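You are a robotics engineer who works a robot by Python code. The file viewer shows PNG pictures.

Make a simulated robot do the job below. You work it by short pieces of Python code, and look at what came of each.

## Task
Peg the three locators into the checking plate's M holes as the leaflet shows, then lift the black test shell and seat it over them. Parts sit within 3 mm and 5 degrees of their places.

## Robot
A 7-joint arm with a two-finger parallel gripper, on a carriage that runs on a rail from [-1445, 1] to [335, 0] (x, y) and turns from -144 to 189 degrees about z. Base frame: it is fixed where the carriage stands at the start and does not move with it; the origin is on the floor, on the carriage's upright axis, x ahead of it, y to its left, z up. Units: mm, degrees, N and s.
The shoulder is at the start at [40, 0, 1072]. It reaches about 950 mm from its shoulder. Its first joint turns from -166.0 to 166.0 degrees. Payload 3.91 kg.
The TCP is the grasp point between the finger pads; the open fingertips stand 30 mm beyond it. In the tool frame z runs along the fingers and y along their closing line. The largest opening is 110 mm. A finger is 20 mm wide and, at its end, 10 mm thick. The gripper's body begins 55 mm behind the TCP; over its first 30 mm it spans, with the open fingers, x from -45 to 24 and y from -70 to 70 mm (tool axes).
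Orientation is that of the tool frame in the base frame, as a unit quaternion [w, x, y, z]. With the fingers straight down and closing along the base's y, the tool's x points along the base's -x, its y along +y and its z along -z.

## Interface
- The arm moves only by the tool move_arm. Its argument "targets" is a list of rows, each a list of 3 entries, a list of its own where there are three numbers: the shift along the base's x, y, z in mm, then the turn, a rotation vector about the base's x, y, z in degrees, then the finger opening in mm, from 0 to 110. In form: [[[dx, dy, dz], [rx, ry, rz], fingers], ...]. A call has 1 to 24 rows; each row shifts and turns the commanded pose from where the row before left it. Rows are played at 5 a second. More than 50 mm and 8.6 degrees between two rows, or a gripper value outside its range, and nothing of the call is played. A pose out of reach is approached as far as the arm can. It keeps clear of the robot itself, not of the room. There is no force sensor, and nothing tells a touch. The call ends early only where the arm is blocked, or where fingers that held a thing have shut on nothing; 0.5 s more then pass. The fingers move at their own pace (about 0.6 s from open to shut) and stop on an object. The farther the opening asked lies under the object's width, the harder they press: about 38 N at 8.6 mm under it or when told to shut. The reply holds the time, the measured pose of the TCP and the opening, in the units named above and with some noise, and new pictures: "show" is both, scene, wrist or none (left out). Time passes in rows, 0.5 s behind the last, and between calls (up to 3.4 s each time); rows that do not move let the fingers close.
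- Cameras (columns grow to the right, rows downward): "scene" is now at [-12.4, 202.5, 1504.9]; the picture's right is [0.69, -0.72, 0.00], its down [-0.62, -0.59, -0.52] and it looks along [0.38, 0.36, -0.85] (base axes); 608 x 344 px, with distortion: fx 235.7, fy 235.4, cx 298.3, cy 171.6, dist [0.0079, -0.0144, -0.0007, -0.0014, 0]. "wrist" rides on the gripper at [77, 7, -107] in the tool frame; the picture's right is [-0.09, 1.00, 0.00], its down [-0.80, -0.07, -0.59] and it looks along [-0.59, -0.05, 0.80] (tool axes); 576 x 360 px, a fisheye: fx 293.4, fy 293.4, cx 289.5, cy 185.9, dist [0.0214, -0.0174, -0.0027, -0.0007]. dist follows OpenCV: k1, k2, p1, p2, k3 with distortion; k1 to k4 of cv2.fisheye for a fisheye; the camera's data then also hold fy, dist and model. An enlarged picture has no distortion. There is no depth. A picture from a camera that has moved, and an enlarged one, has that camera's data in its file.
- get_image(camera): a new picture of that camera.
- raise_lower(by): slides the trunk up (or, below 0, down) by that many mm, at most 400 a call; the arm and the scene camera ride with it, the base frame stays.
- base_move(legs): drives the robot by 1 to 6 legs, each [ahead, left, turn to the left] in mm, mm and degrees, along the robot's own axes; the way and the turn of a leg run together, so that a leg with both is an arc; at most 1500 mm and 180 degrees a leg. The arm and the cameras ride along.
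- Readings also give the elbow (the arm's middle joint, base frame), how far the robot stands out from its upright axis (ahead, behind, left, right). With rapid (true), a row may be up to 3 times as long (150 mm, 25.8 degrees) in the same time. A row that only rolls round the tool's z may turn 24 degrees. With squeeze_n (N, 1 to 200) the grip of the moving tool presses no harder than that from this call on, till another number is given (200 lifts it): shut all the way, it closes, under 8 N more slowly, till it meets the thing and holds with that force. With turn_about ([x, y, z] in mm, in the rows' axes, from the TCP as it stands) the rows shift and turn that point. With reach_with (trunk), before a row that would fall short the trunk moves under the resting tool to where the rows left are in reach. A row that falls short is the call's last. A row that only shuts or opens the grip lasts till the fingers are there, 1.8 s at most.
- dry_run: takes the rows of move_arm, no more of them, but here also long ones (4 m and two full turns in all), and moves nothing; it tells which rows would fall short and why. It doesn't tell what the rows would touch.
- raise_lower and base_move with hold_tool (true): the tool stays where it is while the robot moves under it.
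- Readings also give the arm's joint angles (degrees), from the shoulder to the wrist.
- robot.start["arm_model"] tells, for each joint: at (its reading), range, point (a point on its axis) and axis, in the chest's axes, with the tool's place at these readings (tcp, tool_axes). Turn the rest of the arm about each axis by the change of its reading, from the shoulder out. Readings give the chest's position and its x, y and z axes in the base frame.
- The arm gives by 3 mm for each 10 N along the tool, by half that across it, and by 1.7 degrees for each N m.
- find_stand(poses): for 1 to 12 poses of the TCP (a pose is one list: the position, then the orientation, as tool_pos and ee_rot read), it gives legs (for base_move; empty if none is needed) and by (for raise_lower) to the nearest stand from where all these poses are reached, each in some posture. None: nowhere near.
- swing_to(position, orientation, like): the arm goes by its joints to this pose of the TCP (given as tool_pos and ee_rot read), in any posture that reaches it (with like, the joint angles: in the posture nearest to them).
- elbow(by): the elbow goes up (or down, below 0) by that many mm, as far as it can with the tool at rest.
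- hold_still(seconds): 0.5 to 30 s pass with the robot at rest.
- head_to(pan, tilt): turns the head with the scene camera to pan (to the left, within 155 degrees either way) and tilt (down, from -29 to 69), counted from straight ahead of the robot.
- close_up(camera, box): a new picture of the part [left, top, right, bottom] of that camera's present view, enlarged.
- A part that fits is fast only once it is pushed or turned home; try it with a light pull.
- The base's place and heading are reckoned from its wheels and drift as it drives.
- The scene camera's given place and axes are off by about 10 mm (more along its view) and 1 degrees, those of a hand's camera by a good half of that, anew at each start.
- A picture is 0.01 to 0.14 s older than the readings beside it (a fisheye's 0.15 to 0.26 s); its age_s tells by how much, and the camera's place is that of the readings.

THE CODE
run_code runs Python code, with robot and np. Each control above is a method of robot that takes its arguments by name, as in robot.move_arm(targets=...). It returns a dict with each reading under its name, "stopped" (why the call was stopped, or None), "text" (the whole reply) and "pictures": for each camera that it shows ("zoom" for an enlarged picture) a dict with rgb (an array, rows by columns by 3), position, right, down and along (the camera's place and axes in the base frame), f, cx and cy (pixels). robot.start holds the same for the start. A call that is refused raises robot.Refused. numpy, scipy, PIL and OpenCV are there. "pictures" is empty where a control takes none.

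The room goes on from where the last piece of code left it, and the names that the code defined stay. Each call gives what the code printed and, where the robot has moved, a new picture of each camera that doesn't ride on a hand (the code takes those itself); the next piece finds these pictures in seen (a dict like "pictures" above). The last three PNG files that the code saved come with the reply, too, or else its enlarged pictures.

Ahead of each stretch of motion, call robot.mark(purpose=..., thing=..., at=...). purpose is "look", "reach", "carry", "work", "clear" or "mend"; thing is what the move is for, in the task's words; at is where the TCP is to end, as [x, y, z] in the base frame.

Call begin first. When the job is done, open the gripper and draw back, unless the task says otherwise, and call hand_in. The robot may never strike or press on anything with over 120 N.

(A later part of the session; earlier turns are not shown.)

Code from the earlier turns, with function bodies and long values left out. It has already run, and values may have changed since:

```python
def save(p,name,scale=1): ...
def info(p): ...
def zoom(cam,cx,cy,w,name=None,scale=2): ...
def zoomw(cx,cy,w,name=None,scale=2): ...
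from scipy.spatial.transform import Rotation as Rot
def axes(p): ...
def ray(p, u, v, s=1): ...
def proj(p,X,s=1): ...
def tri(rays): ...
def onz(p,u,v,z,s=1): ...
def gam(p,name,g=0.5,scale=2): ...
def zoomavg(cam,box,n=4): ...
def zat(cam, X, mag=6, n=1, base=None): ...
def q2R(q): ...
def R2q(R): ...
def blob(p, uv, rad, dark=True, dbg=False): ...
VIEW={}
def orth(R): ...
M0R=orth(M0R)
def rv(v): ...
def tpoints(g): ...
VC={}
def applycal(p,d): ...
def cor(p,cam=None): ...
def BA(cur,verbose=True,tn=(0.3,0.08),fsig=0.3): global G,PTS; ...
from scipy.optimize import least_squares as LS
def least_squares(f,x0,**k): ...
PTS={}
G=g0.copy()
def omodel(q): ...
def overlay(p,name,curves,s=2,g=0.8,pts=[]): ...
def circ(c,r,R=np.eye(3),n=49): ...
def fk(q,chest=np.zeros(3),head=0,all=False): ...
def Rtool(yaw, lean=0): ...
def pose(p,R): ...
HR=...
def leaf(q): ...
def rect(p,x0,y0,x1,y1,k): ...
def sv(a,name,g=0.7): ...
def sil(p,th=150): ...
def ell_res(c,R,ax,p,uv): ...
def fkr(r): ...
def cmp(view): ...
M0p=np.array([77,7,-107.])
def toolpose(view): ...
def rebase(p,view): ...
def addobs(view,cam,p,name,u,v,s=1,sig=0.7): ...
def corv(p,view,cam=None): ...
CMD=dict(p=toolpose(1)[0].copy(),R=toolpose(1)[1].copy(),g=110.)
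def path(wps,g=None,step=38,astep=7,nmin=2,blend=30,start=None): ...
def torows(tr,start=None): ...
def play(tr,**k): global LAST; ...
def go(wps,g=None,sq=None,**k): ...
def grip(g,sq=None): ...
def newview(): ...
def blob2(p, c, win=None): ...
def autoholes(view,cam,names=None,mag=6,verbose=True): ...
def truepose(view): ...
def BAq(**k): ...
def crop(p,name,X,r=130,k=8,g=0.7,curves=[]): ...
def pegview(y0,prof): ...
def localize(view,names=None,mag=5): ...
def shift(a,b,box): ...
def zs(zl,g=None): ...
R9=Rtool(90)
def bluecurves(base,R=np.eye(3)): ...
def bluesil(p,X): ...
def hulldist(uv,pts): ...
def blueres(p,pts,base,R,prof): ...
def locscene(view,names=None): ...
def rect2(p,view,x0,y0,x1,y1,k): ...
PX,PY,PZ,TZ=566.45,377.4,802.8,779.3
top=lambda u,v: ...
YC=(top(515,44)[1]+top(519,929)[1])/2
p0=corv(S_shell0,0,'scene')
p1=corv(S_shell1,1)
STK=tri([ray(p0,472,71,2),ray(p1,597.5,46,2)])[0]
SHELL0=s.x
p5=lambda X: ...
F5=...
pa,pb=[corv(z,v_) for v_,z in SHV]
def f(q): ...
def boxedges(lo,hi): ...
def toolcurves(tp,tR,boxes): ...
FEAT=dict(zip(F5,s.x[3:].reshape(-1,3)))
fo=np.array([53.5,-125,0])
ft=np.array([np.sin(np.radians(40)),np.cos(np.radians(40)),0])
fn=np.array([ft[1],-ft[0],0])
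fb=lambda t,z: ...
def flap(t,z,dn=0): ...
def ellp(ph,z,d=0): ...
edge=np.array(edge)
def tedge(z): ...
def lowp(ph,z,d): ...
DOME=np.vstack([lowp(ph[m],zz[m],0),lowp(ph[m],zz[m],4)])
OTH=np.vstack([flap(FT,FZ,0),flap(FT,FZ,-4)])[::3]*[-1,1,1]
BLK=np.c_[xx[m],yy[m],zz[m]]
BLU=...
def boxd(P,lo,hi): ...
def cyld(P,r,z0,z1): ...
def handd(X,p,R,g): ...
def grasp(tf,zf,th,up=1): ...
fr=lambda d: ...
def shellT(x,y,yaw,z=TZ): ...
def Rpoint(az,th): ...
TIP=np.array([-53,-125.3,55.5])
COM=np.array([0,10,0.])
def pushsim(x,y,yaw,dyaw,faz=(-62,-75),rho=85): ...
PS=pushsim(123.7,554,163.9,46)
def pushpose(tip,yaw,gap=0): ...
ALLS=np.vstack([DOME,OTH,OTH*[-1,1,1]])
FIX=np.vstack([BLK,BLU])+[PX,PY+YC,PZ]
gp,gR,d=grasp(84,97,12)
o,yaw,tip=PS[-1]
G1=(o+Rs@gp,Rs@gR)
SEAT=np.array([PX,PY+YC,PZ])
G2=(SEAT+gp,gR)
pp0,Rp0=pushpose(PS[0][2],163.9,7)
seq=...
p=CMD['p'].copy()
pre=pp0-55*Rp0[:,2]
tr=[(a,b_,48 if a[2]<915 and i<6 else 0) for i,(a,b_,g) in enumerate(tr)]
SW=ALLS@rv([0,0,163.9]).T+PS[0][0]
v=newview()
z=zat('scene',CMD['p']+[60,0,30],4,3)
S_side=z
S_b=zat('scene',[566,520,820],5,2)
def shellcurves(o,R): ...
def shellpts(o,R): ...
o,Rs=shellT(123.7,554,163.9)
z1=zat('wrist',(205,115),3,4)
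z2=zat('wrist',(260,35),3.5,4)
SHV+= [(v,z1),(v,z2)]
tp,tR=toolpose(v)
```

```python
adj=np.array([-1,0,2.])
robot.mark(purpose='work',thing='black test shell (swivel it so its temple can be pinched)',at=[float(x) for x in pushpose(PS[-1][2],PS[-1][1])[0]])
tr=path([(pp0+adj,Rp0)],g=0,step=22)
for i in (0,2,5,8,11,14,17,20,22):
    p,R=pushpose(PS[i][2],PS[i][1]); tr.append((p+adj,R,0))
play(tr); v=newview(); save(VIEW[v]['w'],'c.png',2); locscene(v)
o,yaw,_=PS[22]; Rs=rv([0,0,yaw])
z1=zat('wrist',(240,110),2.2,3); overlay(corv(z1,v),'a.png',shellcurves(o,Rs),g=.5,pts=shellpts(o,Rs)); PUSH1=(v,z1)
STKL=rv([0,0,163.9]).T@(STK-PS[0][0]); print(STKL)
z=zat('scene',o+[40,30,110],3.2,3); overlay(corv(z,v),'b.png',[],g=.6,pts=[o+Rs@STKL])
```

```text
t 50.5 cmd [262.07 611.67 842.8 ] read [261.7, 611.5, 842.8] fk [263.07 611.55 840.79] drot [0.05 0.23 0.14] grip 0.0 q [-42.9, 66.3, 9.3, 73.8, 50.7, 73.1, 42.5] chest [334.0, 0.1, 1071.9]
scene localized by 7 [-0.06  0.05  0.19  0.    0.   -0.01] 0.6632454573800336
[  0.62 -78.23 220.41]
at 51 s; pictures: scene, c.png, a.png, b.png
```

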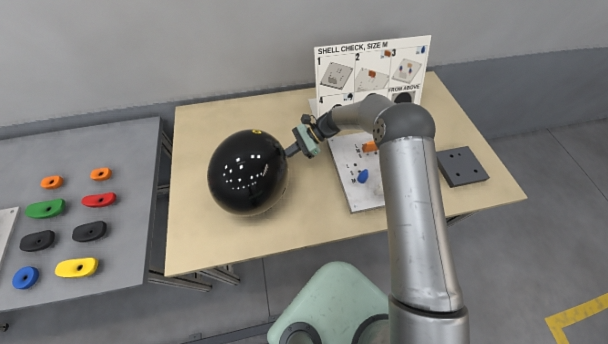

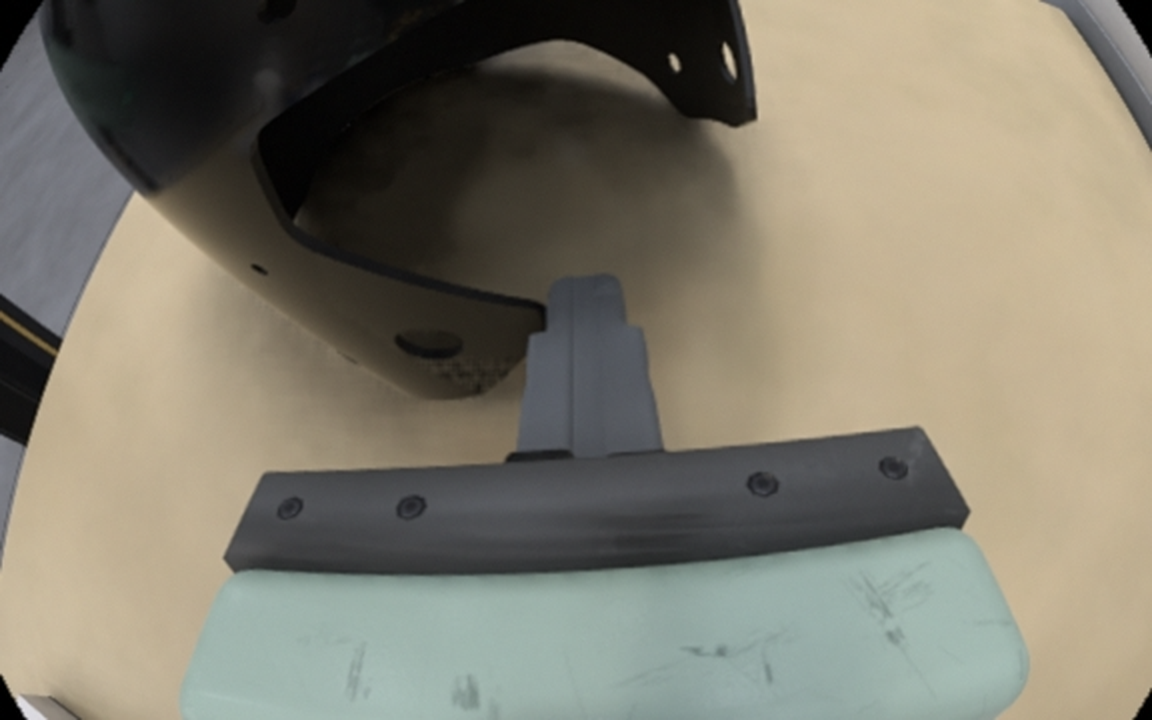

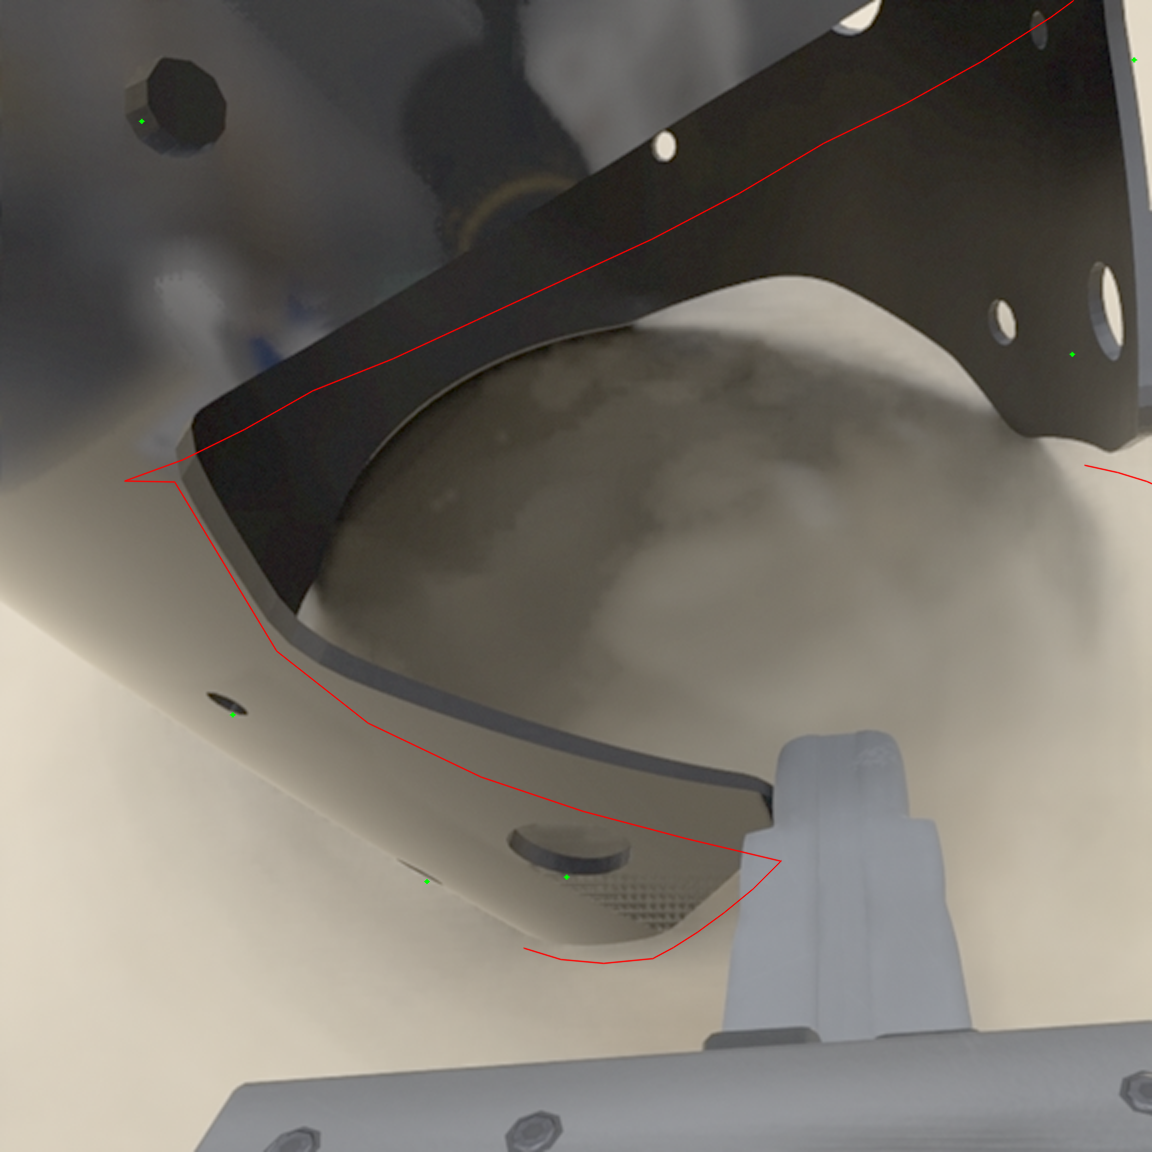

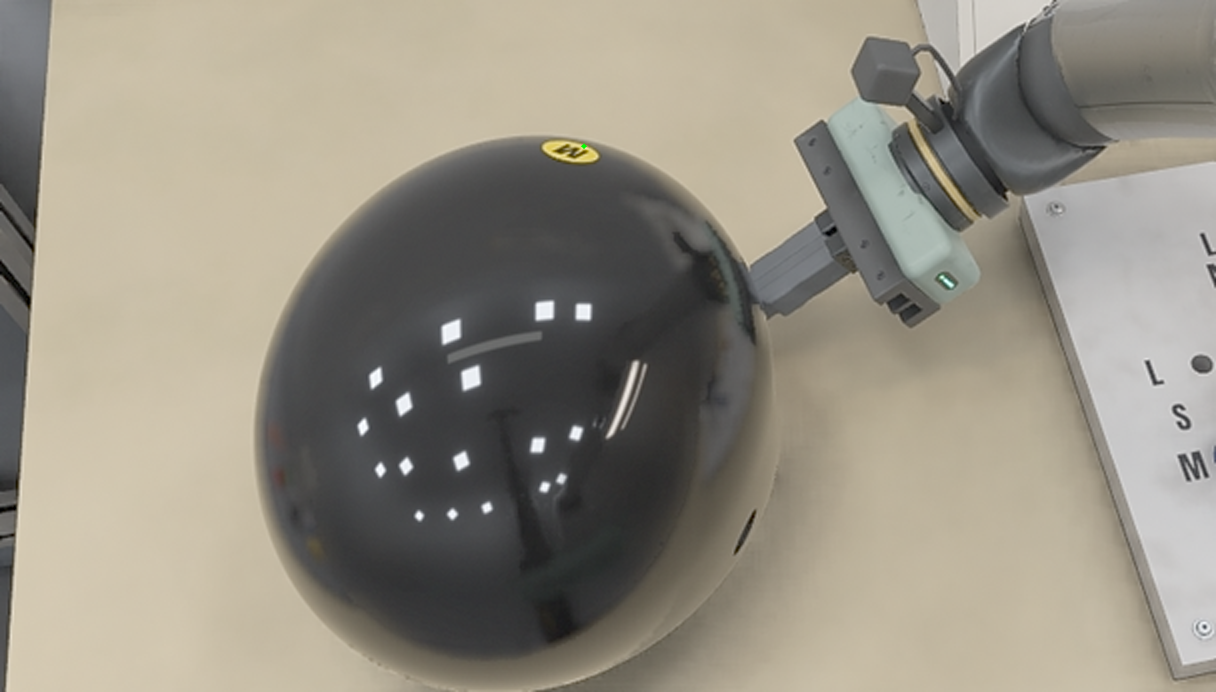

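```python
tr=[]
for i in (24,27,31,35,39,42,45,46,46):
    p,R=pushpose(PS[i][2],PS[i][1]); tr.append((p+adj,R,0))
play(tr); v=newview(); save(VIEW[v]['w'],'c.png',2); locscene(v); vp2=v
o,yaw,_=PS[46]; Rs=rv([0,0,yaw])
zA=zat('wrist',(290,95),1.5,4); gam(zA,'a.png',.45); print(info(zA))
zS=zat('scene',o+[60,10,110],3.0,3); overlay(corv(zS,v),'b.png',[],g=.6,pts=[o+Rs@STKL])
```

```text
t 52.4 cmd [288.43 534.07 842.8 ] read [288.6, 534.1, 841.8] fk [288.99 534.68 842.35] drot [-0.11 -0.13 -0.13] grip 0.0 q [-37.7, 57.6, 9.2, 94.9, 54.1, 66.2, 31.8] chest [333.1, 0.5, 1071.0]
scene localized by 5 [ 0.1   0.03 -0.01 -0.    0.   -0.  ] 0.7123952352158843
{'position': array([341.6, 546.4, 963.8]), 'right': array([-0.08,  0.99, -0.08]), 'down': array([ 0.92,  0.04, -0.39]), 'along': array([-0.39, -0.1 , -0.92]), 'f': 313.4, 'cx': 286.7, 'cy': 361.3, 'age_s': 0.247, 'rgb': (576, 576, 3), 'cam': 'wrist'}
at 52 s; pictures: scene, c.png, a.png, b.png
```

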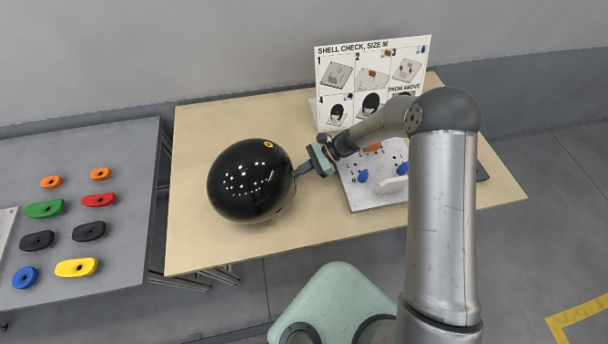

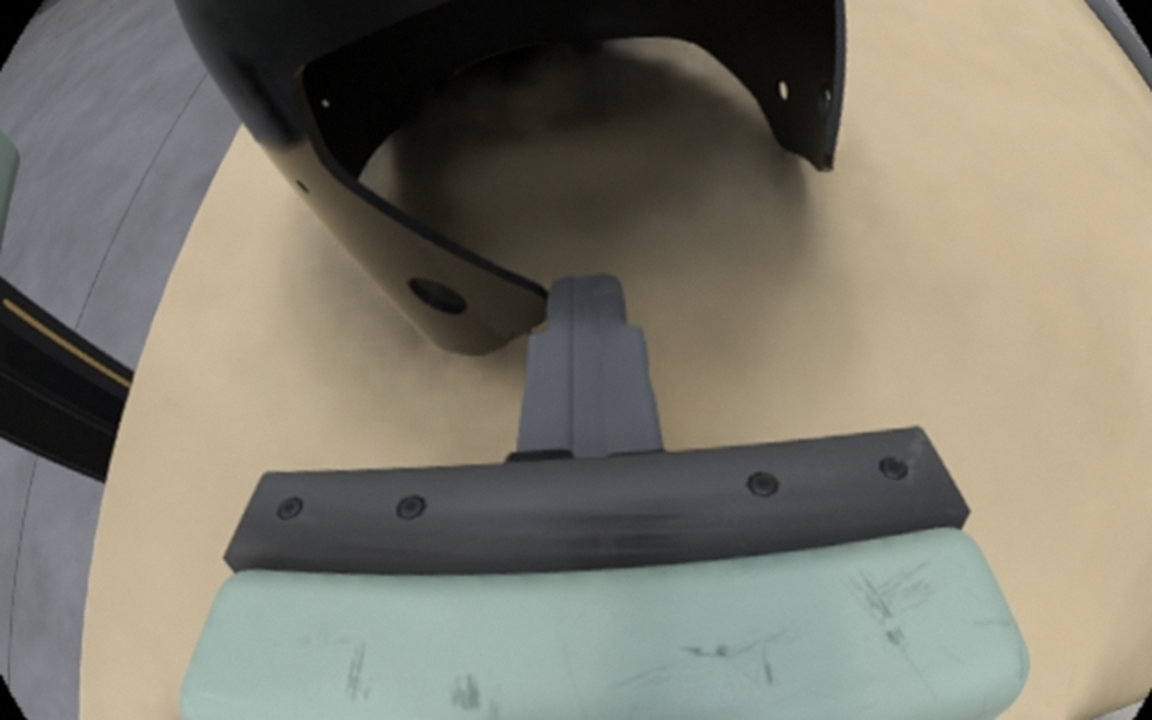

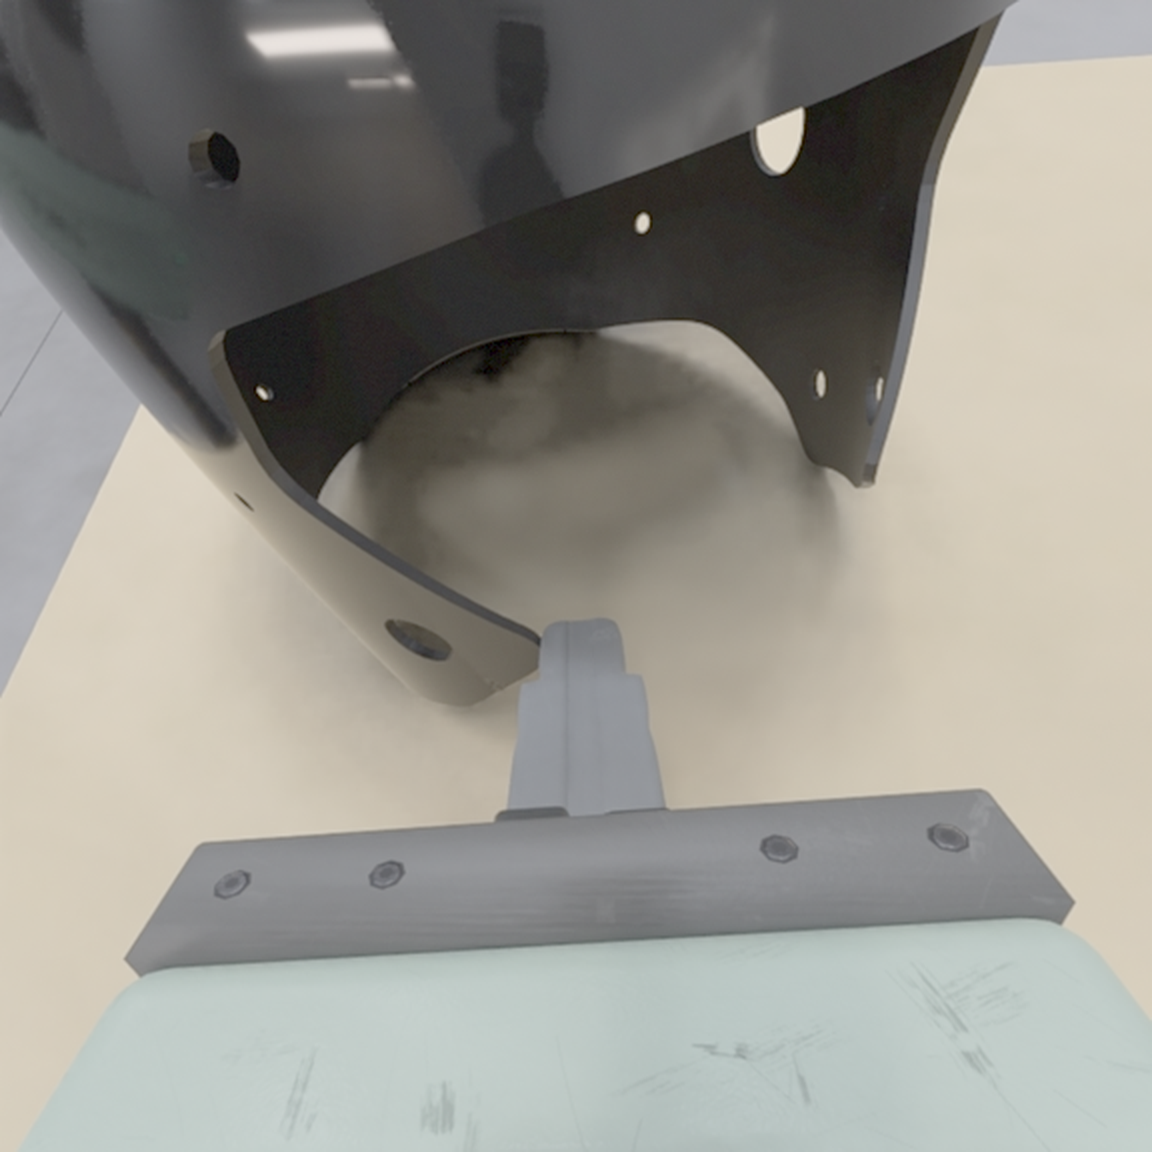

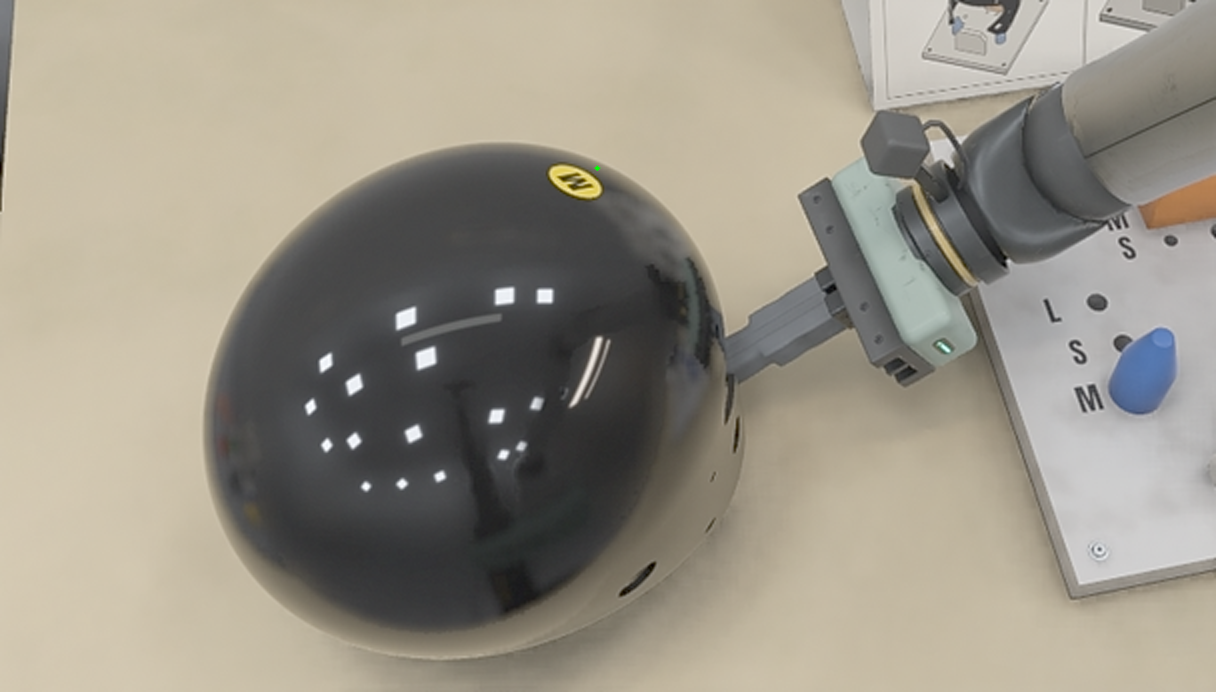

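```python
SOB=[] # (state, camkey, pic, feature, side, uv(2x), sigma px(2x))
def sob(state,key,p,d,sig=3):
    q={k:x for k,x in p.items() if k!='rgb'}
    for (n,side),uv in d.items(): SOB.append((state,key,q,n,side,np.array(uv,float),sig))
sob('A','wa',pa,{(k,-1):F5[k][2] for k in('big','low','up')}); sob('A','wb',pb,{(k,-1):F5[k][3] for k in('big','low','up')})
sob('A','s0',p0,{('stk',1):(472,71)},1); sob('A','s1',p1,{('stk',1):(597.5,46)},1)
sob('A','wc',corv(SHV[2][1],SHV[2][0]),{('big',-1):(773,820),('up',-1):(388,720),('low',-1):(582,921),('brow',-1):(410,69),('low',1):(1078,188)})
sob('A','wc',corv(SHV[3][1],SHV[3][0]),{('big',1):(932,347),('low',1):(777,397)},5)
sob('B','wd',corv(PUSH1[1],PUSH1[0]),{('big',-1):(568,849),('up',-1):(227,703),('low',-1):(420,871),('brow',-1):(176,107),('low',1):(1007,318),('rear',1):(667,144)})
sob('C','we',corv(zA,vp2),{('big',-1):(418,639),('up',-1):(243,501),('brow',-1):(215,157),('low',1):(822,381),('rear',1):(644,221),('rear',-1):(260,390)},2)
sob('C','s2',corv(zS,vp2),{('stk',1):(575,181),('up',-1):(713,477),('low',-1):(711,524),('big',-1):(737,436),('ear',-1):(637,579)},1)
FEAT['stk']=STKL.copy(); FEAT['rear']=np.array([95,40,50.]); FEAT['ear']=np.array([110,-10,70.])
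LEAF={('big',1):(719,829),('big',-1):(280,682),('low',1):(818,828),('up',1):(818,709),('brow',1):(700,606),('brow',-1):(307,473),('ear',1):(926,608)}
ST={'A':np.r_[123.7,554,TZ,0,0,163.9],'B':np.r_[130,530,TZ,0,0,142],'C':np.r_[135,505,TZ,0,0,118]}; REST={'A':TZ,'B':TZ,'C':TZ}
def stT(q): return np.array(q[:3]),rv([0,0,q[5]])@rv([q[3],q[4],0])
def movecam(p,d):
    q=dict(p); q['position']=p['position']+d[:3]; q['right'],q['down'],q['along']=(rv(d[3:])@axes(p)).T; return q
CK={}; CSIG={}
def SBA():
    fs=sorted({o[3] for o in SOB}); ss=sorted({o[0] for o in SOB}); ks=sorted({o[1] for o in SOB})
    x0=np.r_[np.ravel([FEAT[k] for k in fs]),np.ravel([ST[k] for k in ss]),np.zeros(6*len(ks))]
    def un(x):
        a=3*len(fs);b=a+6*len(ss); return dict(zip(fs,x[:a].reshape(-1,3))),dict(zip(ss,x[a:b].reshape(-1,6))),dict(zip(ks,x[b:].reshape(-1,6)))
    def f(x):
        F,S,K=un(x); out=[]
        for st,key,p,n,side,uv,sig in SOB:
            o,R=stT(S[st]); out.append((proj(movecam(p,K[key]),o+R@(F[n]*[side,1,1]),2)[0]-uv)/sig)
        for (n,side),uv in LEAF.items(): out.append((p5(F[n]*[side,1,1])-uv)/2)
        out.append((F['brow'][:2]-[71.3,-97.8])/.5); out.append([F['stk'][0]/.3])
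        for k in ks: out.append(K[k]/CSIG.get(k,[2,2,2,.3,.3,.3] if k[0]=='w' else [.3,.3,.3,.02,.02,.02]))
        for k in ss:
            if k in REST: out.append([(S[k][2]-REST[k])/1.,S[k][3]/.5,S[k][4]/.2,(S[k][2]-REST[k]-S['A'][2]+TZ)/.2,(S[k][3]-S['A'][3])/.1])
        out.append((S['A'][[0,1,5]]-[SHELL0[0],SHELL0[1],SHELL0[3]+180])/[1,1.5,1])
        return np.concatenate(out)
    s=LS(f,x0); s=LS(f,s.x,loss='soft_l1',f_scale=1.5); F,S,K=un(s.x); FEAT.update(F); ST.update(S); CK.update(K)
    print('cost',s.cost); [print(k,x) for d in(F,S,K) for k,x in d.items()]
    print([(o[1],o[3],o[4],np.round(e*o[6],1).tolist()) for o,e in zip(SOB,s.fun[:2*len(SOB)].reshape(-1,2)) if np.abs(e).max()>2])
SBA()
o,Rs=stT(ST['C']); G1=(o+Rs@gp,Rs@gR); print(G1[0],G1[1][:,2])
pre=G1[0]-62*G1[1][:,2]; p=CMD['p']
tr=path([(p+[4,18,14],Rpoint(186.5,27)),(p+[-5,55,45],Rpoint(186,17)),(pre-20*G1[1][:,2],G1[1]),(pre,G1[1])],step=22,blend=12)
tr=[(a,b_,0 if i<2 else 30) for i,(a,b_,g) in enumerate(tr)]
SW=ALLS@Rs.T+o
print(robot.dry_run(targets=torows(tr))['text'],[(round(min(handd(FIX,a,b_,g).values())),{k:round(float(x)) for k,x in handd(SW,a,b_,g).items()}) for a,b_,g in tr])
```

```text
cost 13.094340969776592
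big [  79.86 -101.82   52.74]
brow [ 71.32 -97.69 155.96]
ear [109.2   -3.31  77.17]
low [ 97.98 -63.88  23.78]
rear [85.54 40.81 37.85]
stk [  0.08 -81.24 221.35]
up [ 99.4  -65.64  84.72]
A [123.48 550.19 778.98   0.16  -0.01 164.84]
B [132.65 521.61 778.99   0.16   0.02 147.07]
C [135.09 496.12 779.     0.19   0.08 123.97]
s0 [ 0.04  0.02  0.03  0.   -0.   -0.  ]
s1 [ 0.    0.04  0.04  0.    0.   -0.  ]
s2 [-0.04 -0.   -0.02  0.    0.    0.  ]
wa [-0.35  0.21 -0.13 -0.    0.02  0.  ]
wb [-0.24  0.05 -0.32 -0.02 -0.01 -0.  ]
wc [ 2.88  0.48  1.06 -0.06 -0.26  0.09]
wd [-0.    0.    0.4   0.06  0.02 -0.  ]
we [ 1.99  0.16  0.5   0.16 -0.16 -0.3 ]
[]
[153.65 614.37 881.87] [-0.97 -0.11 -0.21]
every row is in reach [(65, {'fing': 5, 'body': 76, 'brk': 100, 'cam': 81}), (74, {'fing': 19, 'body': 79, 'brk': 106, 'cam': 94}), (86, {'fing': 27, 'body': 79, 'brk': 110, 'cam': 107}), (99, {'fing': 42, 'body': 78, 'brk': 113, 'cam': 116}), (112, {'fing': 34, 'body': 69, 'brk': 109, 'cam': 113}), (125, {'fing': 28, 'body': 58, 'brk': 100, 'cam': 105}), (136, {'fing': 21, 'body': 46, 'brk': 90, 'cam': 98}), (138, {'fing': 20, 'body': 33, 'brk': 80, 'cam': 87}), (138, {'fing': 20, 'body': 28, 'brk': 77, 'cam': 82})]
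at 52 s; pictures: scene
```

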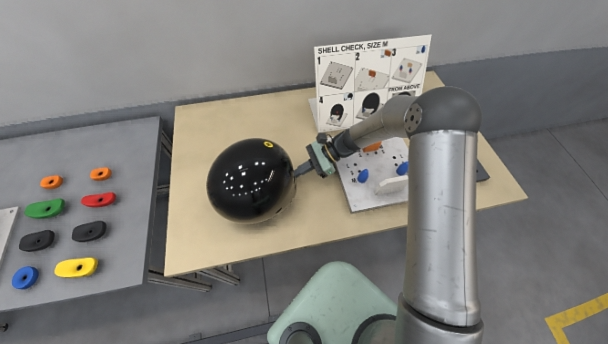

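```python
robot.mark(purpose='reach',thing='black test shell (temple wall)',at=[float(x) for x in G1[0]])
play(tr+[tr[-1]]); v=newview(); vpre=v; locscene(v)
zB=zat('wrist',(235,100),1.7,4); gam(zB,'a.png',.45)
zC=zat('wrist',(290,95),3.2,4); overlay(corv(zC,v),'b.png',shellcurves(o,Rs),g=.5,pts=shellpts(o,Rs))
zS2=zat('scene',CMD['p']+[20,-40,30],5,3); gam(zS2,'c.png',.6)
tp,tR=toolpose(v); print(proj(corv(zS2,v),np.array([tpoints(G)[k] for k in('T_sLo','T_sLi','T_sRi','T_sRo')])@tR.T+tp,2))
def predict(p,o,R):
    for n,X in FEAT.items():
        for sd in(1,-1): print(n,sd,proj(p,o+R@(X*[sd,1,1]),2)[0].round(),end='; ')
    print()
predict(corv(zB,v),o,Rs)
```

```text
t 54.6 cmd [213.94 621.2  894.61] read [211.9, 621.8, 893.7] fk [213.05 621.57 894.12] drot [-0.11 -0.03  0.08] grip 30.3 q [-39.9, 68.0, 18.3, 73.8, 59.9, 77.9, 40.7] chest [333.1, 0.5, 1071.0]
scene localized by 7 [ 0.15 -0.2   0.34 -0.    0.01 -0.02] 1.2310901900317126
[[739.76 316.65]
 [718.76 263.68]
 [669.78 140.15]
 [650.46  91.42]]
big 1 [842. 828.]; big -1 [ 276. 1085.]; low 1 [835. 789.]; low -1 [ 269. 1035.]; up 1 [837. 663.]; up -1 [ 99. 941.]; lc 1 [849. 900.]; lc -1 [ 352. 1144.]; bc 1 [840. 852.]; bc -1 [ 333. 1089.]; brow 1 [785. 511.]; brow -1 [-110.  778.]; stk 1 [128.  76.]; stk -1 [126.  76.]; rear 1 [698. 630.]; rear -1 [282. 770.]; ear 1 [780. 583.]; ear -1 [112. 803.];
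at 55 s; pictures: scene, a.png, b.png, c.png
```

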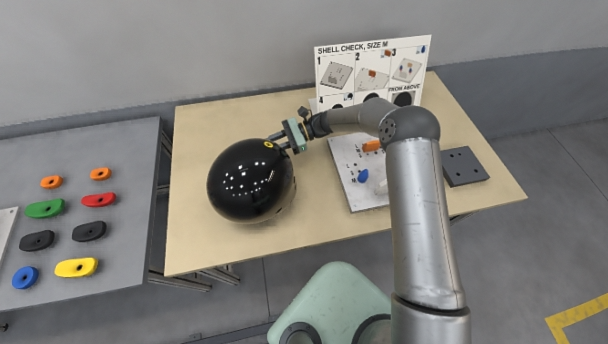

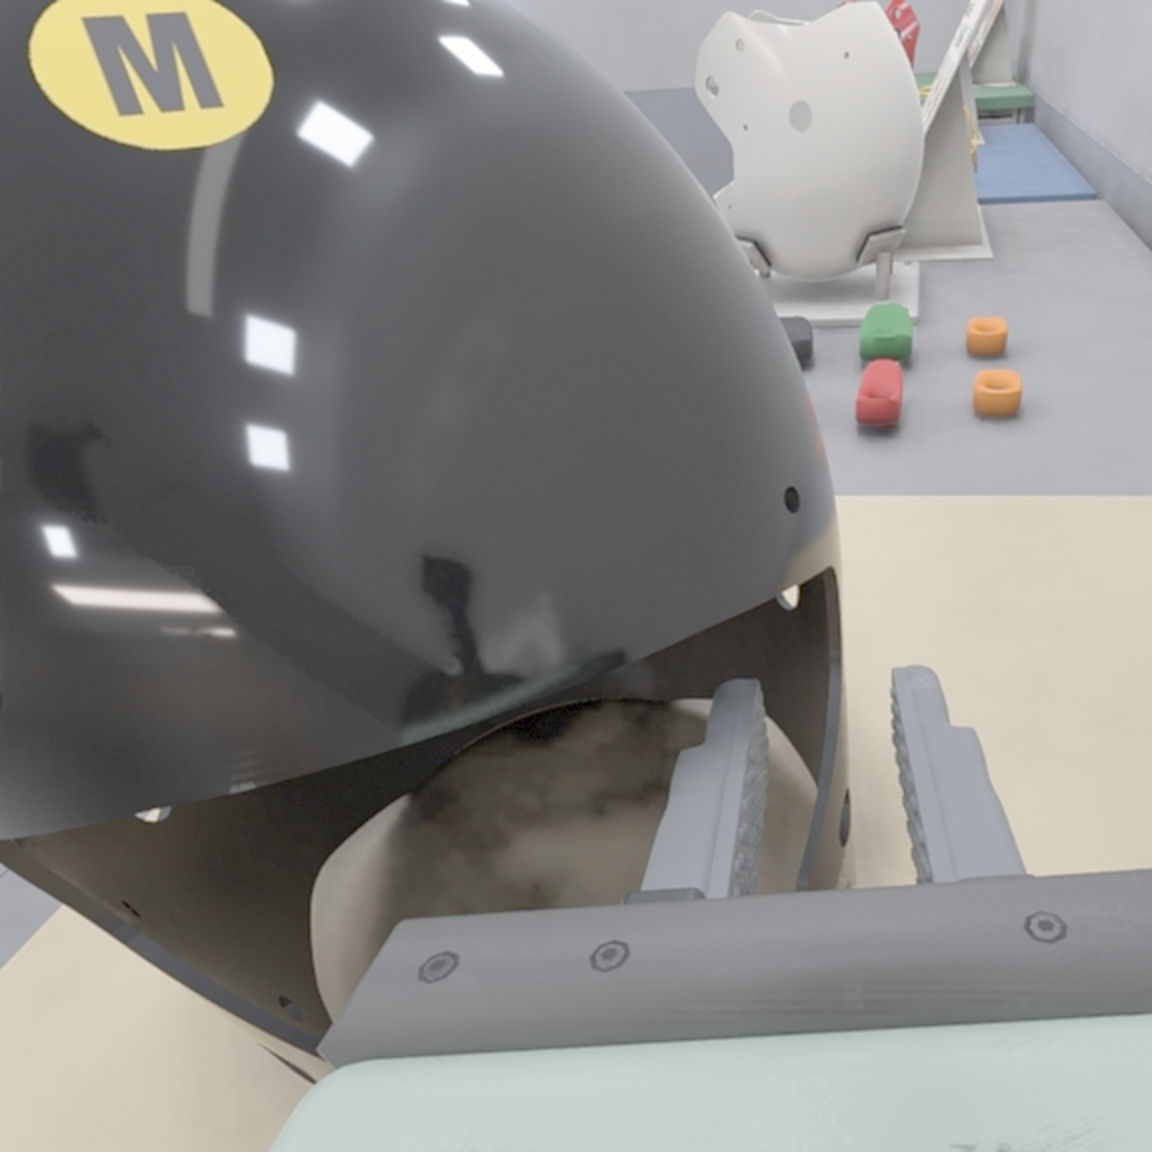

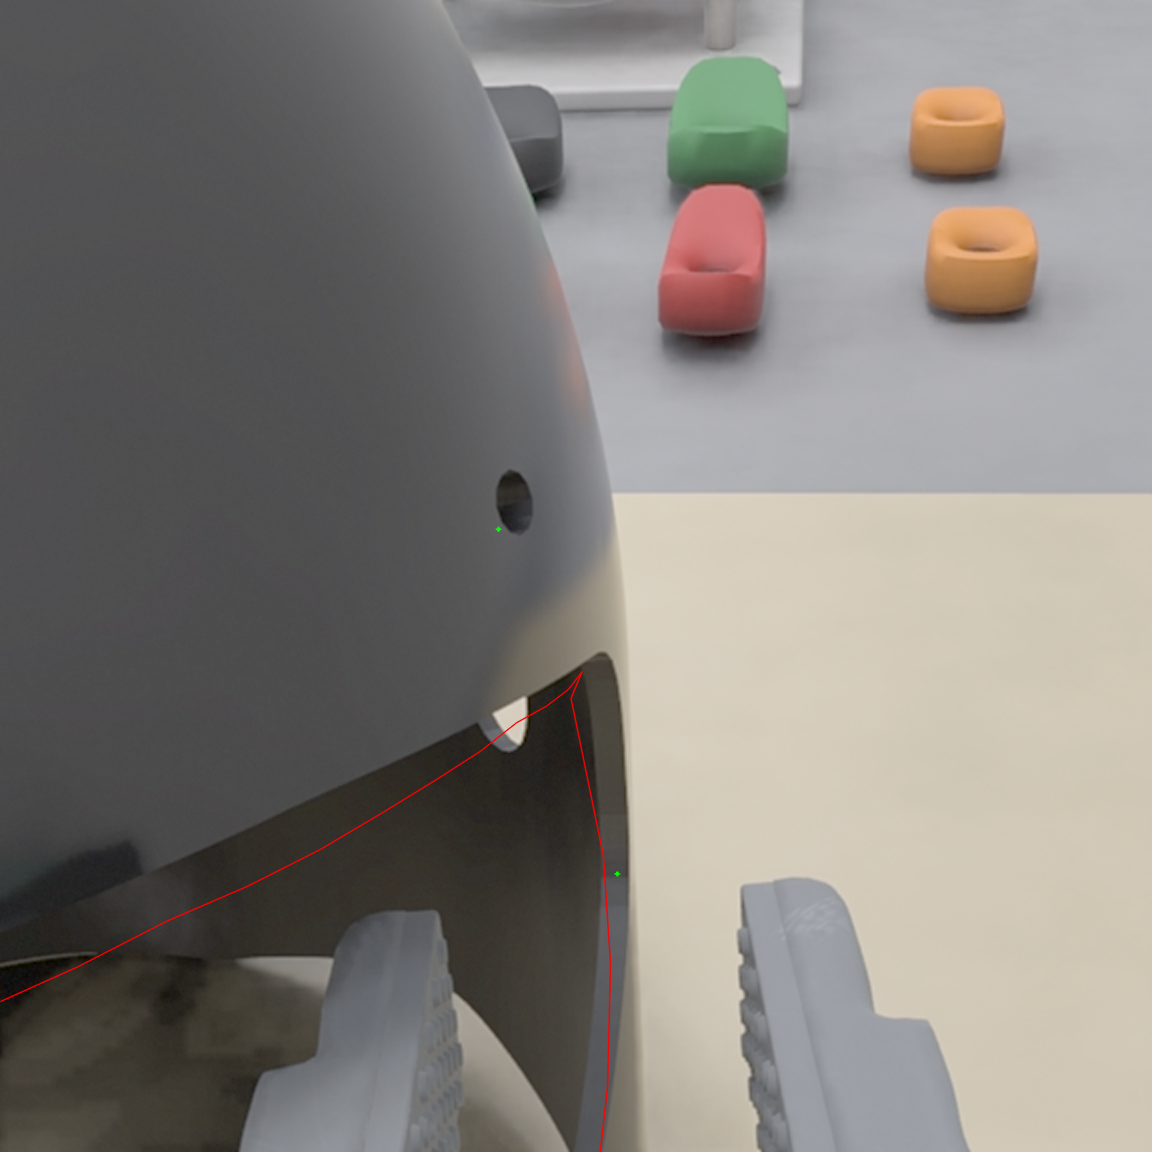

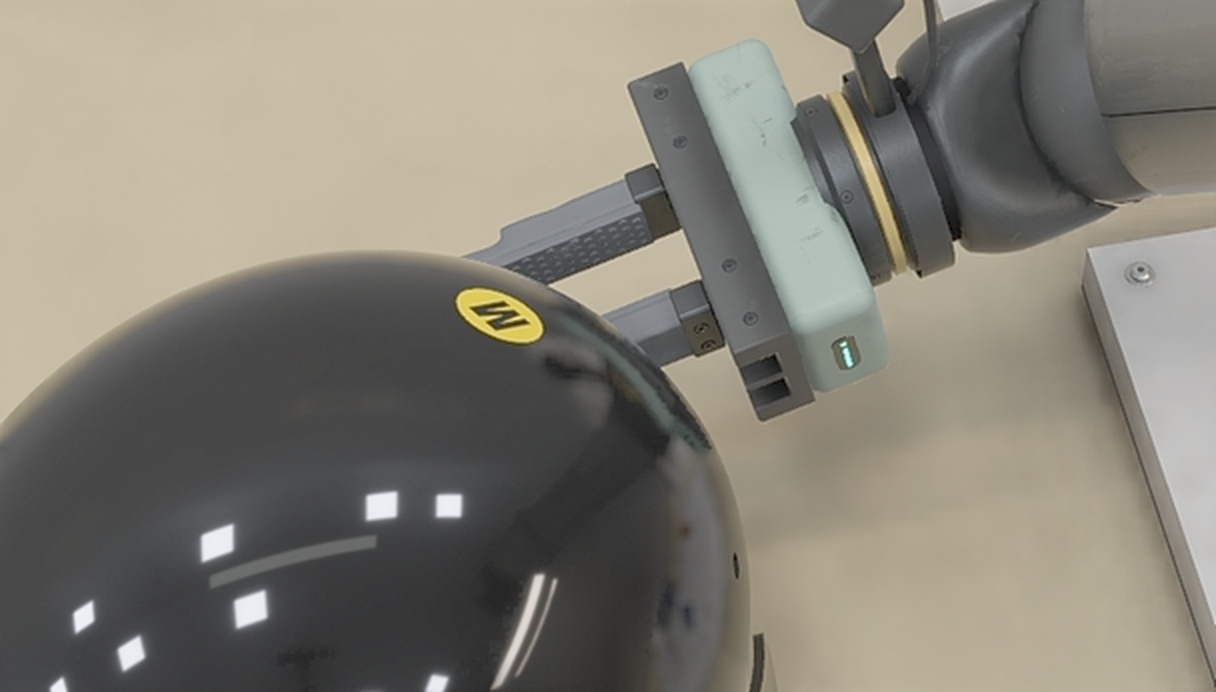

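```python
def hand_from_scene(view,z,uvs):
    tp,tR=toolpose(view); p=corv(z,view); T=tpoints(G); sc=VC[view][6:]
    s=LS(lambda q:np.r_[np.concatenate([(proj(p,tp+q[:3]+rv(q[3:])@tR@T[k],2)[0]-uv) for k,uv in uvs.items()]),q/[2,2,2,.2,.2,.2]],np.zeros(6)); VC[view]=np.r_[s.x,sc]; print('hand',s.x)
hand_from_scene(vpre,zS2,{'T_sLo':(751,318),'T_sLi':(729,265.5),'T_sRi':(680,142),'T_sRo':(661,93)})
sob('C','wf',corv(zB,vpre),{('stk',1):(152,66),('big',1):(845,818),('up',-1):(126,903),('low',-1):(286,1003)},4)
sob('C','wf',corv(zC,vpre),{('brow',1):(515,501)},2)
sob('C','s3',corv(zS2,vpre),{('stk',1):(499.5,316.5),('brow',-1):(736,565)},1)
CSIG['wf']=[1,1,1.5,.2,.2,.2]
SBA()
EP=[('A','wc',corv(SHV[2][1],SHV[2][0]),[(840,0),(720,110),(600,215),(475,311),(420,355),(392,400),(390,430),(425,520),(457,592),(478,612),(510,632),(600,657),(700,678),(800,694),(900,704),(955,707)]),
('B','wd',corv(PUSH1[1],PUSH1[0]),[(835,25),(650,143),(470,250),(330,333),(200,408),(177,445),(183,485),(225,560),(268,622),(285,642),(320,667),(400,698),(500,728),(600,757),(700,780),(758,792)]),
('C','we',corv(zA,vp2),[(228,330),(400,263),(560,200),(750,133),(900,65),(975,28),(210,350),(213,372),(250,443),(280,487),(350,542),(450,600),(530,640),(1000,17),(975,80),(942,165),(930,230),(912,340),(880,465)]),
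('C','wf',corv(zB,vpre),[(0,838),(200,797),(400,742),(600,672),(775,597),(830,567),(838,580),(841,650),(838,740),(825,820),(808,885)])]
LP=np.array([(320,535),(355,565),(420,598),(480,618),(560,633),(640,642),(700,644),(750,645),(768,695),(755,728),(725,762),(692,790),(655,818)],float)
C0=np.vstack([ellp(np.radians([0,10,20,30,40,47.]),np.array([148,147.5,146,143,138,133.])),flap([52,54,55.5,50,38,26,13,3],[127,115,103,93,85,77,69,62])])
def pd(poly,pts):
    a,b=poly[:-1],poly[1:]; d=b-a; t=np.clip(((pts[:,None]-a)*d).sum(2)/(d*d).sum(1),0,1); e=pts[:,None]-(a+t[...,None]*d); n=np.linalg.norm(e,axis=2); i=n.argmin(1); r=np.arange(len(pts))
    return n[r,i]*np.sign(e[r,i,0]*d[i,1]-e[r,i,1]*d[i,0])
def f(x):
    C=x.reshape(-1,3); full=np.vstack([C[:0:-1]*[-1,1,1],C]); out=[]
    for st,key,p,pts in EP:
        o,R=stT(ST[st]); q=movecam(p,CK[key]); out.append(pd(proj(q,full@R.T+o,2),np.array(pts,float))/(q['f']*2/170*0.5))
    out.append(pd(np.array([p5(X) for X in full[8:]]),LP)/4); dC=C-C0
    out+=[dC.ravel()/5,np.diff(dC,2,axis=0).ravel()/1.2,[C[0,0]/.01]]
    return np.concatenate(out)
s=LS(f,C0.ravel(),loss='soft_l1'); RIM=s.x.reshape(-1,3); print(s.cost); print(np.c_[RIM,RIM-C0,(RIM-fo)@ft,(RIM-fo)@fn])
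```

```text
hand [ 3.15 -0.9  -0.48 -0.01  0.02 -0.  ]
cost 24.50164896925858
big [  79.69 -101.73   52.72]
brow [ 71.26 -97.71 155.87]
ear [109.44  -3.49  77.35]
low [ 97.82 -63.77  23.76]
rear [85.65 41.33 37.45]
stk [ -0.04 -80.54 221.73]
up [ 99.18 -65.56  84.67]
A [123.5  550.48 779.03   0.17  -0.   164.83]
B [132.97 521.84 779.03   0.17   0.02 147.04]
C [135.24 496.55 779.04   0.21   0.03 123.57]
s0 [ 0.06  0.01  0.03  0.   -0.   -0.  ]
s1 [-0.02  0.04  0.04  0.    0.    0.  ]
s2 [-0.08 -0.08 -0.08 -0.01  0.01  0.  ]
s3 [-0.06  0.05  0.02  0.    0.    0.  ]
wa [-0.4   0.3  -0.1  -0.01  0.03 -0.01]
wb [-0.3   0.14 -0.31 -0.03  0.   -0.01]
wc [ 2.52  0.58  0.81 -0.07 -0.28  0.08]
wd [ 0.    0.    0.19  0.08  0.01 -0.  ]
we [ 2.31 -0.82  0.3   0.2  -0.13 -0.59]
wf [ 1.57  0.69  0.74 -0.03 -0.34  0.31]
[('wf', 'up', -1, [-3.3, 13.1]), ('wf', 'low', -1, [-0.8, 9.7])]
22.223919092562802
[[   0.   -125.91  150.1     0.     -0.24    2.1   -35.09  -40.4 ]
 [  19.64 -124.69  150.06    0.69   -0.8     2.56  -21.53  -26.14]
 [  38.79 -120.15  148.43    1.37   -1.6     2.43   -5.74  -14.38]
 [  56.92 -112.26  144.74    1.92   -2.41    1.74   11.96   -5.57]
 [  73.37 -100.69  139.13    2.14   -2.8     1.13   31.4    -0.4 ]
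 [  83.73  -90.71  133.98    2.22   -3.06    0.98   45.7     1.12]
 [  86.64  -86.62  128.03    1.92   -3.3     1.03   50.7     0.72]
 [  88.51  -85.3   116.04    1.54   -2.7     1.04   52.92    1.3 ]
 [  89.77  -83.86  104.14    1.07   -1.78    1.14   54.83    1.33]
 [  86.9   -88.59   94.48    0.68   -1.4     1.48   49.36    2.18]
 [  79.52  -98.73   86.4     0.02   -1.52    1.4    36.85    3.05]
 [  71.42 -108.6    77.53   -0.74   -1.89    0.53   24.08    3.19]
 [  61.72 -118.9    68.31   -1.7    -2.55   -0.69    9.95    2.37]
 [  53.17 -126.77   60.11   -3.11   -3.36   -1.89   -1.57    0.88]]
at 55 s; pictures: none, as the robot has not moved
```

```python
tn_=lambda X:[(X-fo)@ft,X[2],(X-fo)@fn]
D3=np.array([tn_(X) for X in RIM[6:]]+[tn_(FEAT[k]) for k in('big','low','up','up','lc','bc')]+[tn_(X) for X in [ellp(np.radians(a),np.array(112.))*[1.004,1,1]+[0,-2,0] for a in (58,64,72)]+[np.array([107.5,-38,80])]])
fc=np.linalg.lstsq(fb(D3[:,0],D3[:,1]),D3[:,2],rcond=None)[0]; print(fb(D3[:,0],D3[:,1])@fc-D3[:,2])
edge=np.array([tn_(X)[:2] for X in RIM[6:]])[::-1]
tt,zz=np.meshgrid(np.arange(-2,105,1.),np.arange(0,129,1.)); m=tt>=tedge(zz); FT,FZ=tt[m],zz[m]; FLM=flap(FT,FZ,-1.8)
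u=np.linspace(0,6,90); BR=np.c_[[np.interp(u,np.arange(7),RIM[:7,k]) for k in range(3)]].T; BR=np.vstack([BR,BR*[-1,1,1]]); BR=np.vstack([BR,BR*[.97,.97,1]-[0,0,.8]])
SHF2=np.vstack([BR,DOME[DOME[:,2]>153],OTH])
for th in (8,10,12,14):
  for tf,zf in [(82,98),(85,100),(88,100),(88,103),(92,102)]:
    p,R,d=grasp(tf,zf,th); print(th,tf,zf,d,'shell',fr(handd(SHF2,p,R,14)),'blk',fr(handd(BLK,p,R,14)))
```

```text
[-0.7  -0.69 -0.33 -0.11  0.19  0.32  0.25  0.22  0.33  0.1  -0.08 -0.08 -1.15  0.54  1.11  0.77  0.27 -0.96]
8 82 98 {'area': 571, 'chord': 20, 'az': 26.6, 'tilt': 0.6, 'sag': 1.2} shell {'body': 14.0} blk {'body': 2.3, 'brk': 5.0}
8 85 100 {'area': 617, 'chord': 20, 'az': 25.9, 'tilt': 0.7, 'sag': 1.4} shell {'fing': 12.8, 'body': 11.7} blk {'body': 4.6, 'brk': 3.2}
8 88 100 {'area': 674, 'chord': 20, 'az': 25.2, 'tilt': 0.6, 'sag': 1.6} shell {'fing': 12.3, 'body': 10.9} blk {'body': 5.1, 'brk': 1.5}
8 88 103 {'area': 668, 'chord': 20, 'az': 25.5, 'tilt': 0.9, 'sag': 1.8} shell {'fing': 9.6, 'body': 8.1} blk {'body': 7.9, 'brk': 1.7}
8 92 102 {'area': 747, 'chord': 20, 'az': 24.5, 'tilt': 0.6, 'sag': 2.1} shell {'fing': 9.8, 'body': 8.0} blk {'body': 7.6, 'brk': -0.4}
10 82 98 {'area': 567, 'chord': 20, 'az': 26.5, 'tilt': 0.8, 'sag': 1.1} shell {'fing': 13.9, 'body': 10.4} blk {'body': 5.2, 'brk': 6.0}
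10 85 100 {'area': 616, 'chord': 20, 'az': 25.9, 'tilt': 0.8, 'sag': 1.4} shell {'fing': 11.5, 'body': 8.2} blk {'body': 7.6, 'brk': 4.1}
10 88 100 {'area': 673, 'chord': 20, 'az': 25.3, 'tilt': 0.7, 'sag': 1.6} shell {'fing': 10.9, 'body': 7.7} blk {'body': 8.2, 'brk': 2.4}
10 88 103 {'area': 669, 'chord': 20, 'az': 25.5, 'tilt': 1.0, 'sag': 1.8} shell {'fing': 8.3, 'body': 4.9} blk {'body': 11.0, 'brk': 2.4}
10 92 102 {'area': 748, 'chord': 20, 'az': 24.5, 'tilt': 0.8, 'sag': 2.2} shell {'fing': 8.4, 'body': 5.0} blk {'body': 10.7, 'brk': 0.2}
12 82 98 {'area': 568, 'chord': 20, 'az': 26.5, 'tilt': 0.9, 'sag': 1.1} shell {'fing': 12.8, 'body': 6.6} blk {'body': 8.2, 'brk': 7.0}
12 85 100 {'area': 619, 'chord': 20, 'az': 26.0, 'tilt': 1.0, 'sag': 1.5} shell {'fing': 10.3, 'body': 4.3} blk {'body': 10.6, 'brk': 5.1}
12 88 100 {'area': 678, 'chord': 20, 'az': 25.3, 'tilt': 0.9, 'sag': 1.8} shell {'fing': 9.6, 'body': 3.8} blk {'body': 11.2, 'brk': 3.3}
12 88 103 {'area': 676, 'chord': 20, 'az': 25.6, 'tilt': 1.2, 'sag': 1.8} shell {'fing': 7.1, 'body': 1.1} blk {'body': 14.0, 'brk': 3.6}
12 92 102 {'area': 754, 'chord': 20, 'az': 24.6, 'tilt': 1.0, 'sag': 2.2} shell {'fing': 7.0, 'body': 1.3} blk {'body': 13.9, 'brk': 1.4}
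14 82 98 {'area': 567, 'chord': 20, 'az': 26.5, 'tilt': 1.0, 'sag': 1.2} shell {'fing': 11.6, 'body': 2.8} blk {'body': 11.2, 'brk': 8.2}
14 85 100 {'area': 621, 'chord': 20, 'az': 26.0, 'tilt': 1.1, 'sag': 1.6} shell {'fing': 9.1, 'body': 0.5} blk {'body': 13.5, 'brk': 6.4}
14 88 100 {'area': 680, 'chord': 20, 'az': 25.3, 'tilt': 1.0, 'sag': 1.8} shell {'fing': 8.3, 'body': 0.0} blk {'body': 14.2, 'brk': 4.5}
14 88 103 {'area': 681, 'chord': 20, 'az': 25.7, 'tilt': 1.3, 'sag': 1.8} shell {'fing': 6.0, 'body': -2.6} blk {'brk': 4.6}
14 92 102 {'area': 760, 'chord': 20, 'az': 24.7, 'tilt': 1.1, 'sag': 2.2} shell {'fing': 5.7, 'body': -2.5} blk {'brk': 2.6}
at 55 s; pictures: none, as the robot has not moved
```

```python
gp,gR,d=grasp(85,100,11); print(gp,d)
cw=cor(dict(position=M0p,right=M0R[:,0],down=M0R[:,1],along=M0R[:,2],f=1),'wrist'); CWp,CWR=cw['position'],axes(cw)
def tool_from_cam(q): R=axes(q)@CWR.T; return q['position']-R@CWp,R
tp,tR=tool_from_cam(movecam(corv(zB,vpre),CK['wf'])); off=CMD['p']-tp; Roff=CMD['R']@tR.T; print(tp,off,np.degrees(Rot.from_matrix(Roff).as_rotvec()))
o,Rs=stT(ST['C']); G1=(o+Rs@gp+off+[0.7,0,0],Roff@Rs@gR)
tr=path([G1],g=22,step=16); play(tr+[tr[-1]]); v=newview(); locscene(v); vg=v
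zD=zat('wrist',(235,100),1.7,4); gam(zD,'a.png',.45)
zE=zat('wrist',(290,150),3.2,4)
def intool(z):
    q=cor(z); q['position']=CWp; q['right'],q['down'],q['along']=CWR.T; return q
oT,RT=-gR.T@gp,gR.T
def rimcurves(o,R): return [np.vstack([RIM[:0:-1]*[-1,1,1],RIM])@R.T+o]
overlay(intool(zE),'b.png',rimcurves(oT,RT),g=.5,pts=shellpts(oT,RT))
zS3=zat('scene',o+[60,30,110],3.0,3); gam(zS3,'c.png',.6)
predict(intool(zD),oT,RT)
```

```text
[ 89.34 -81.13 105.74] {'area': 618, 'chord': 20, 'az': 26.0, 'tilt': 0.8, 'sag': 1.4}
[218.36 620.59 894.01] [-4.42  0.61  0.6 ] [ 0.16  0.38 -0.33]
t 56.3 cmd [150.   616.72 885.04] read [149.5, 616.9, 884.9] fk [149.7  616.8  885.39] drot [ 0.17  0.09 -0.13] grip 21.9 q [-44.6, 69.4, 19.9, 74.3, 63.5, 74.0, 40.9] chest [333.0, 0.5, 1070.9]
scene localized by 5 [ 0.18 -0.08 -0.1  -0.   -0.01 -0.01] 0.8913999513960865
big 1 [ 849. 1001.]; big -1 [  81. 1405.]; low 1 [845. 916.]; low -1 [ 129. 1266.]; up 1 [842. 786.]; up -1 [-163. 1221.]; lc 1 [ 861. 1079.]; lc -1 [ 204. 1448.]; bc 1 [853. 989.]; bc -1 [ 216. 1321.]; brow 1 [746. 655.]; brow -1 [-881. 1244.]; stk 1 [-800.  -80.]; stk -1 [-797.  -80.]; rear 1 [686. 709.]; rear -1 [192. 894.]; ear 1 [777. 665.]; ear -1 [-69. 980.];
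at 56 s; pictures: scene, a.png, b.png, c.png
```

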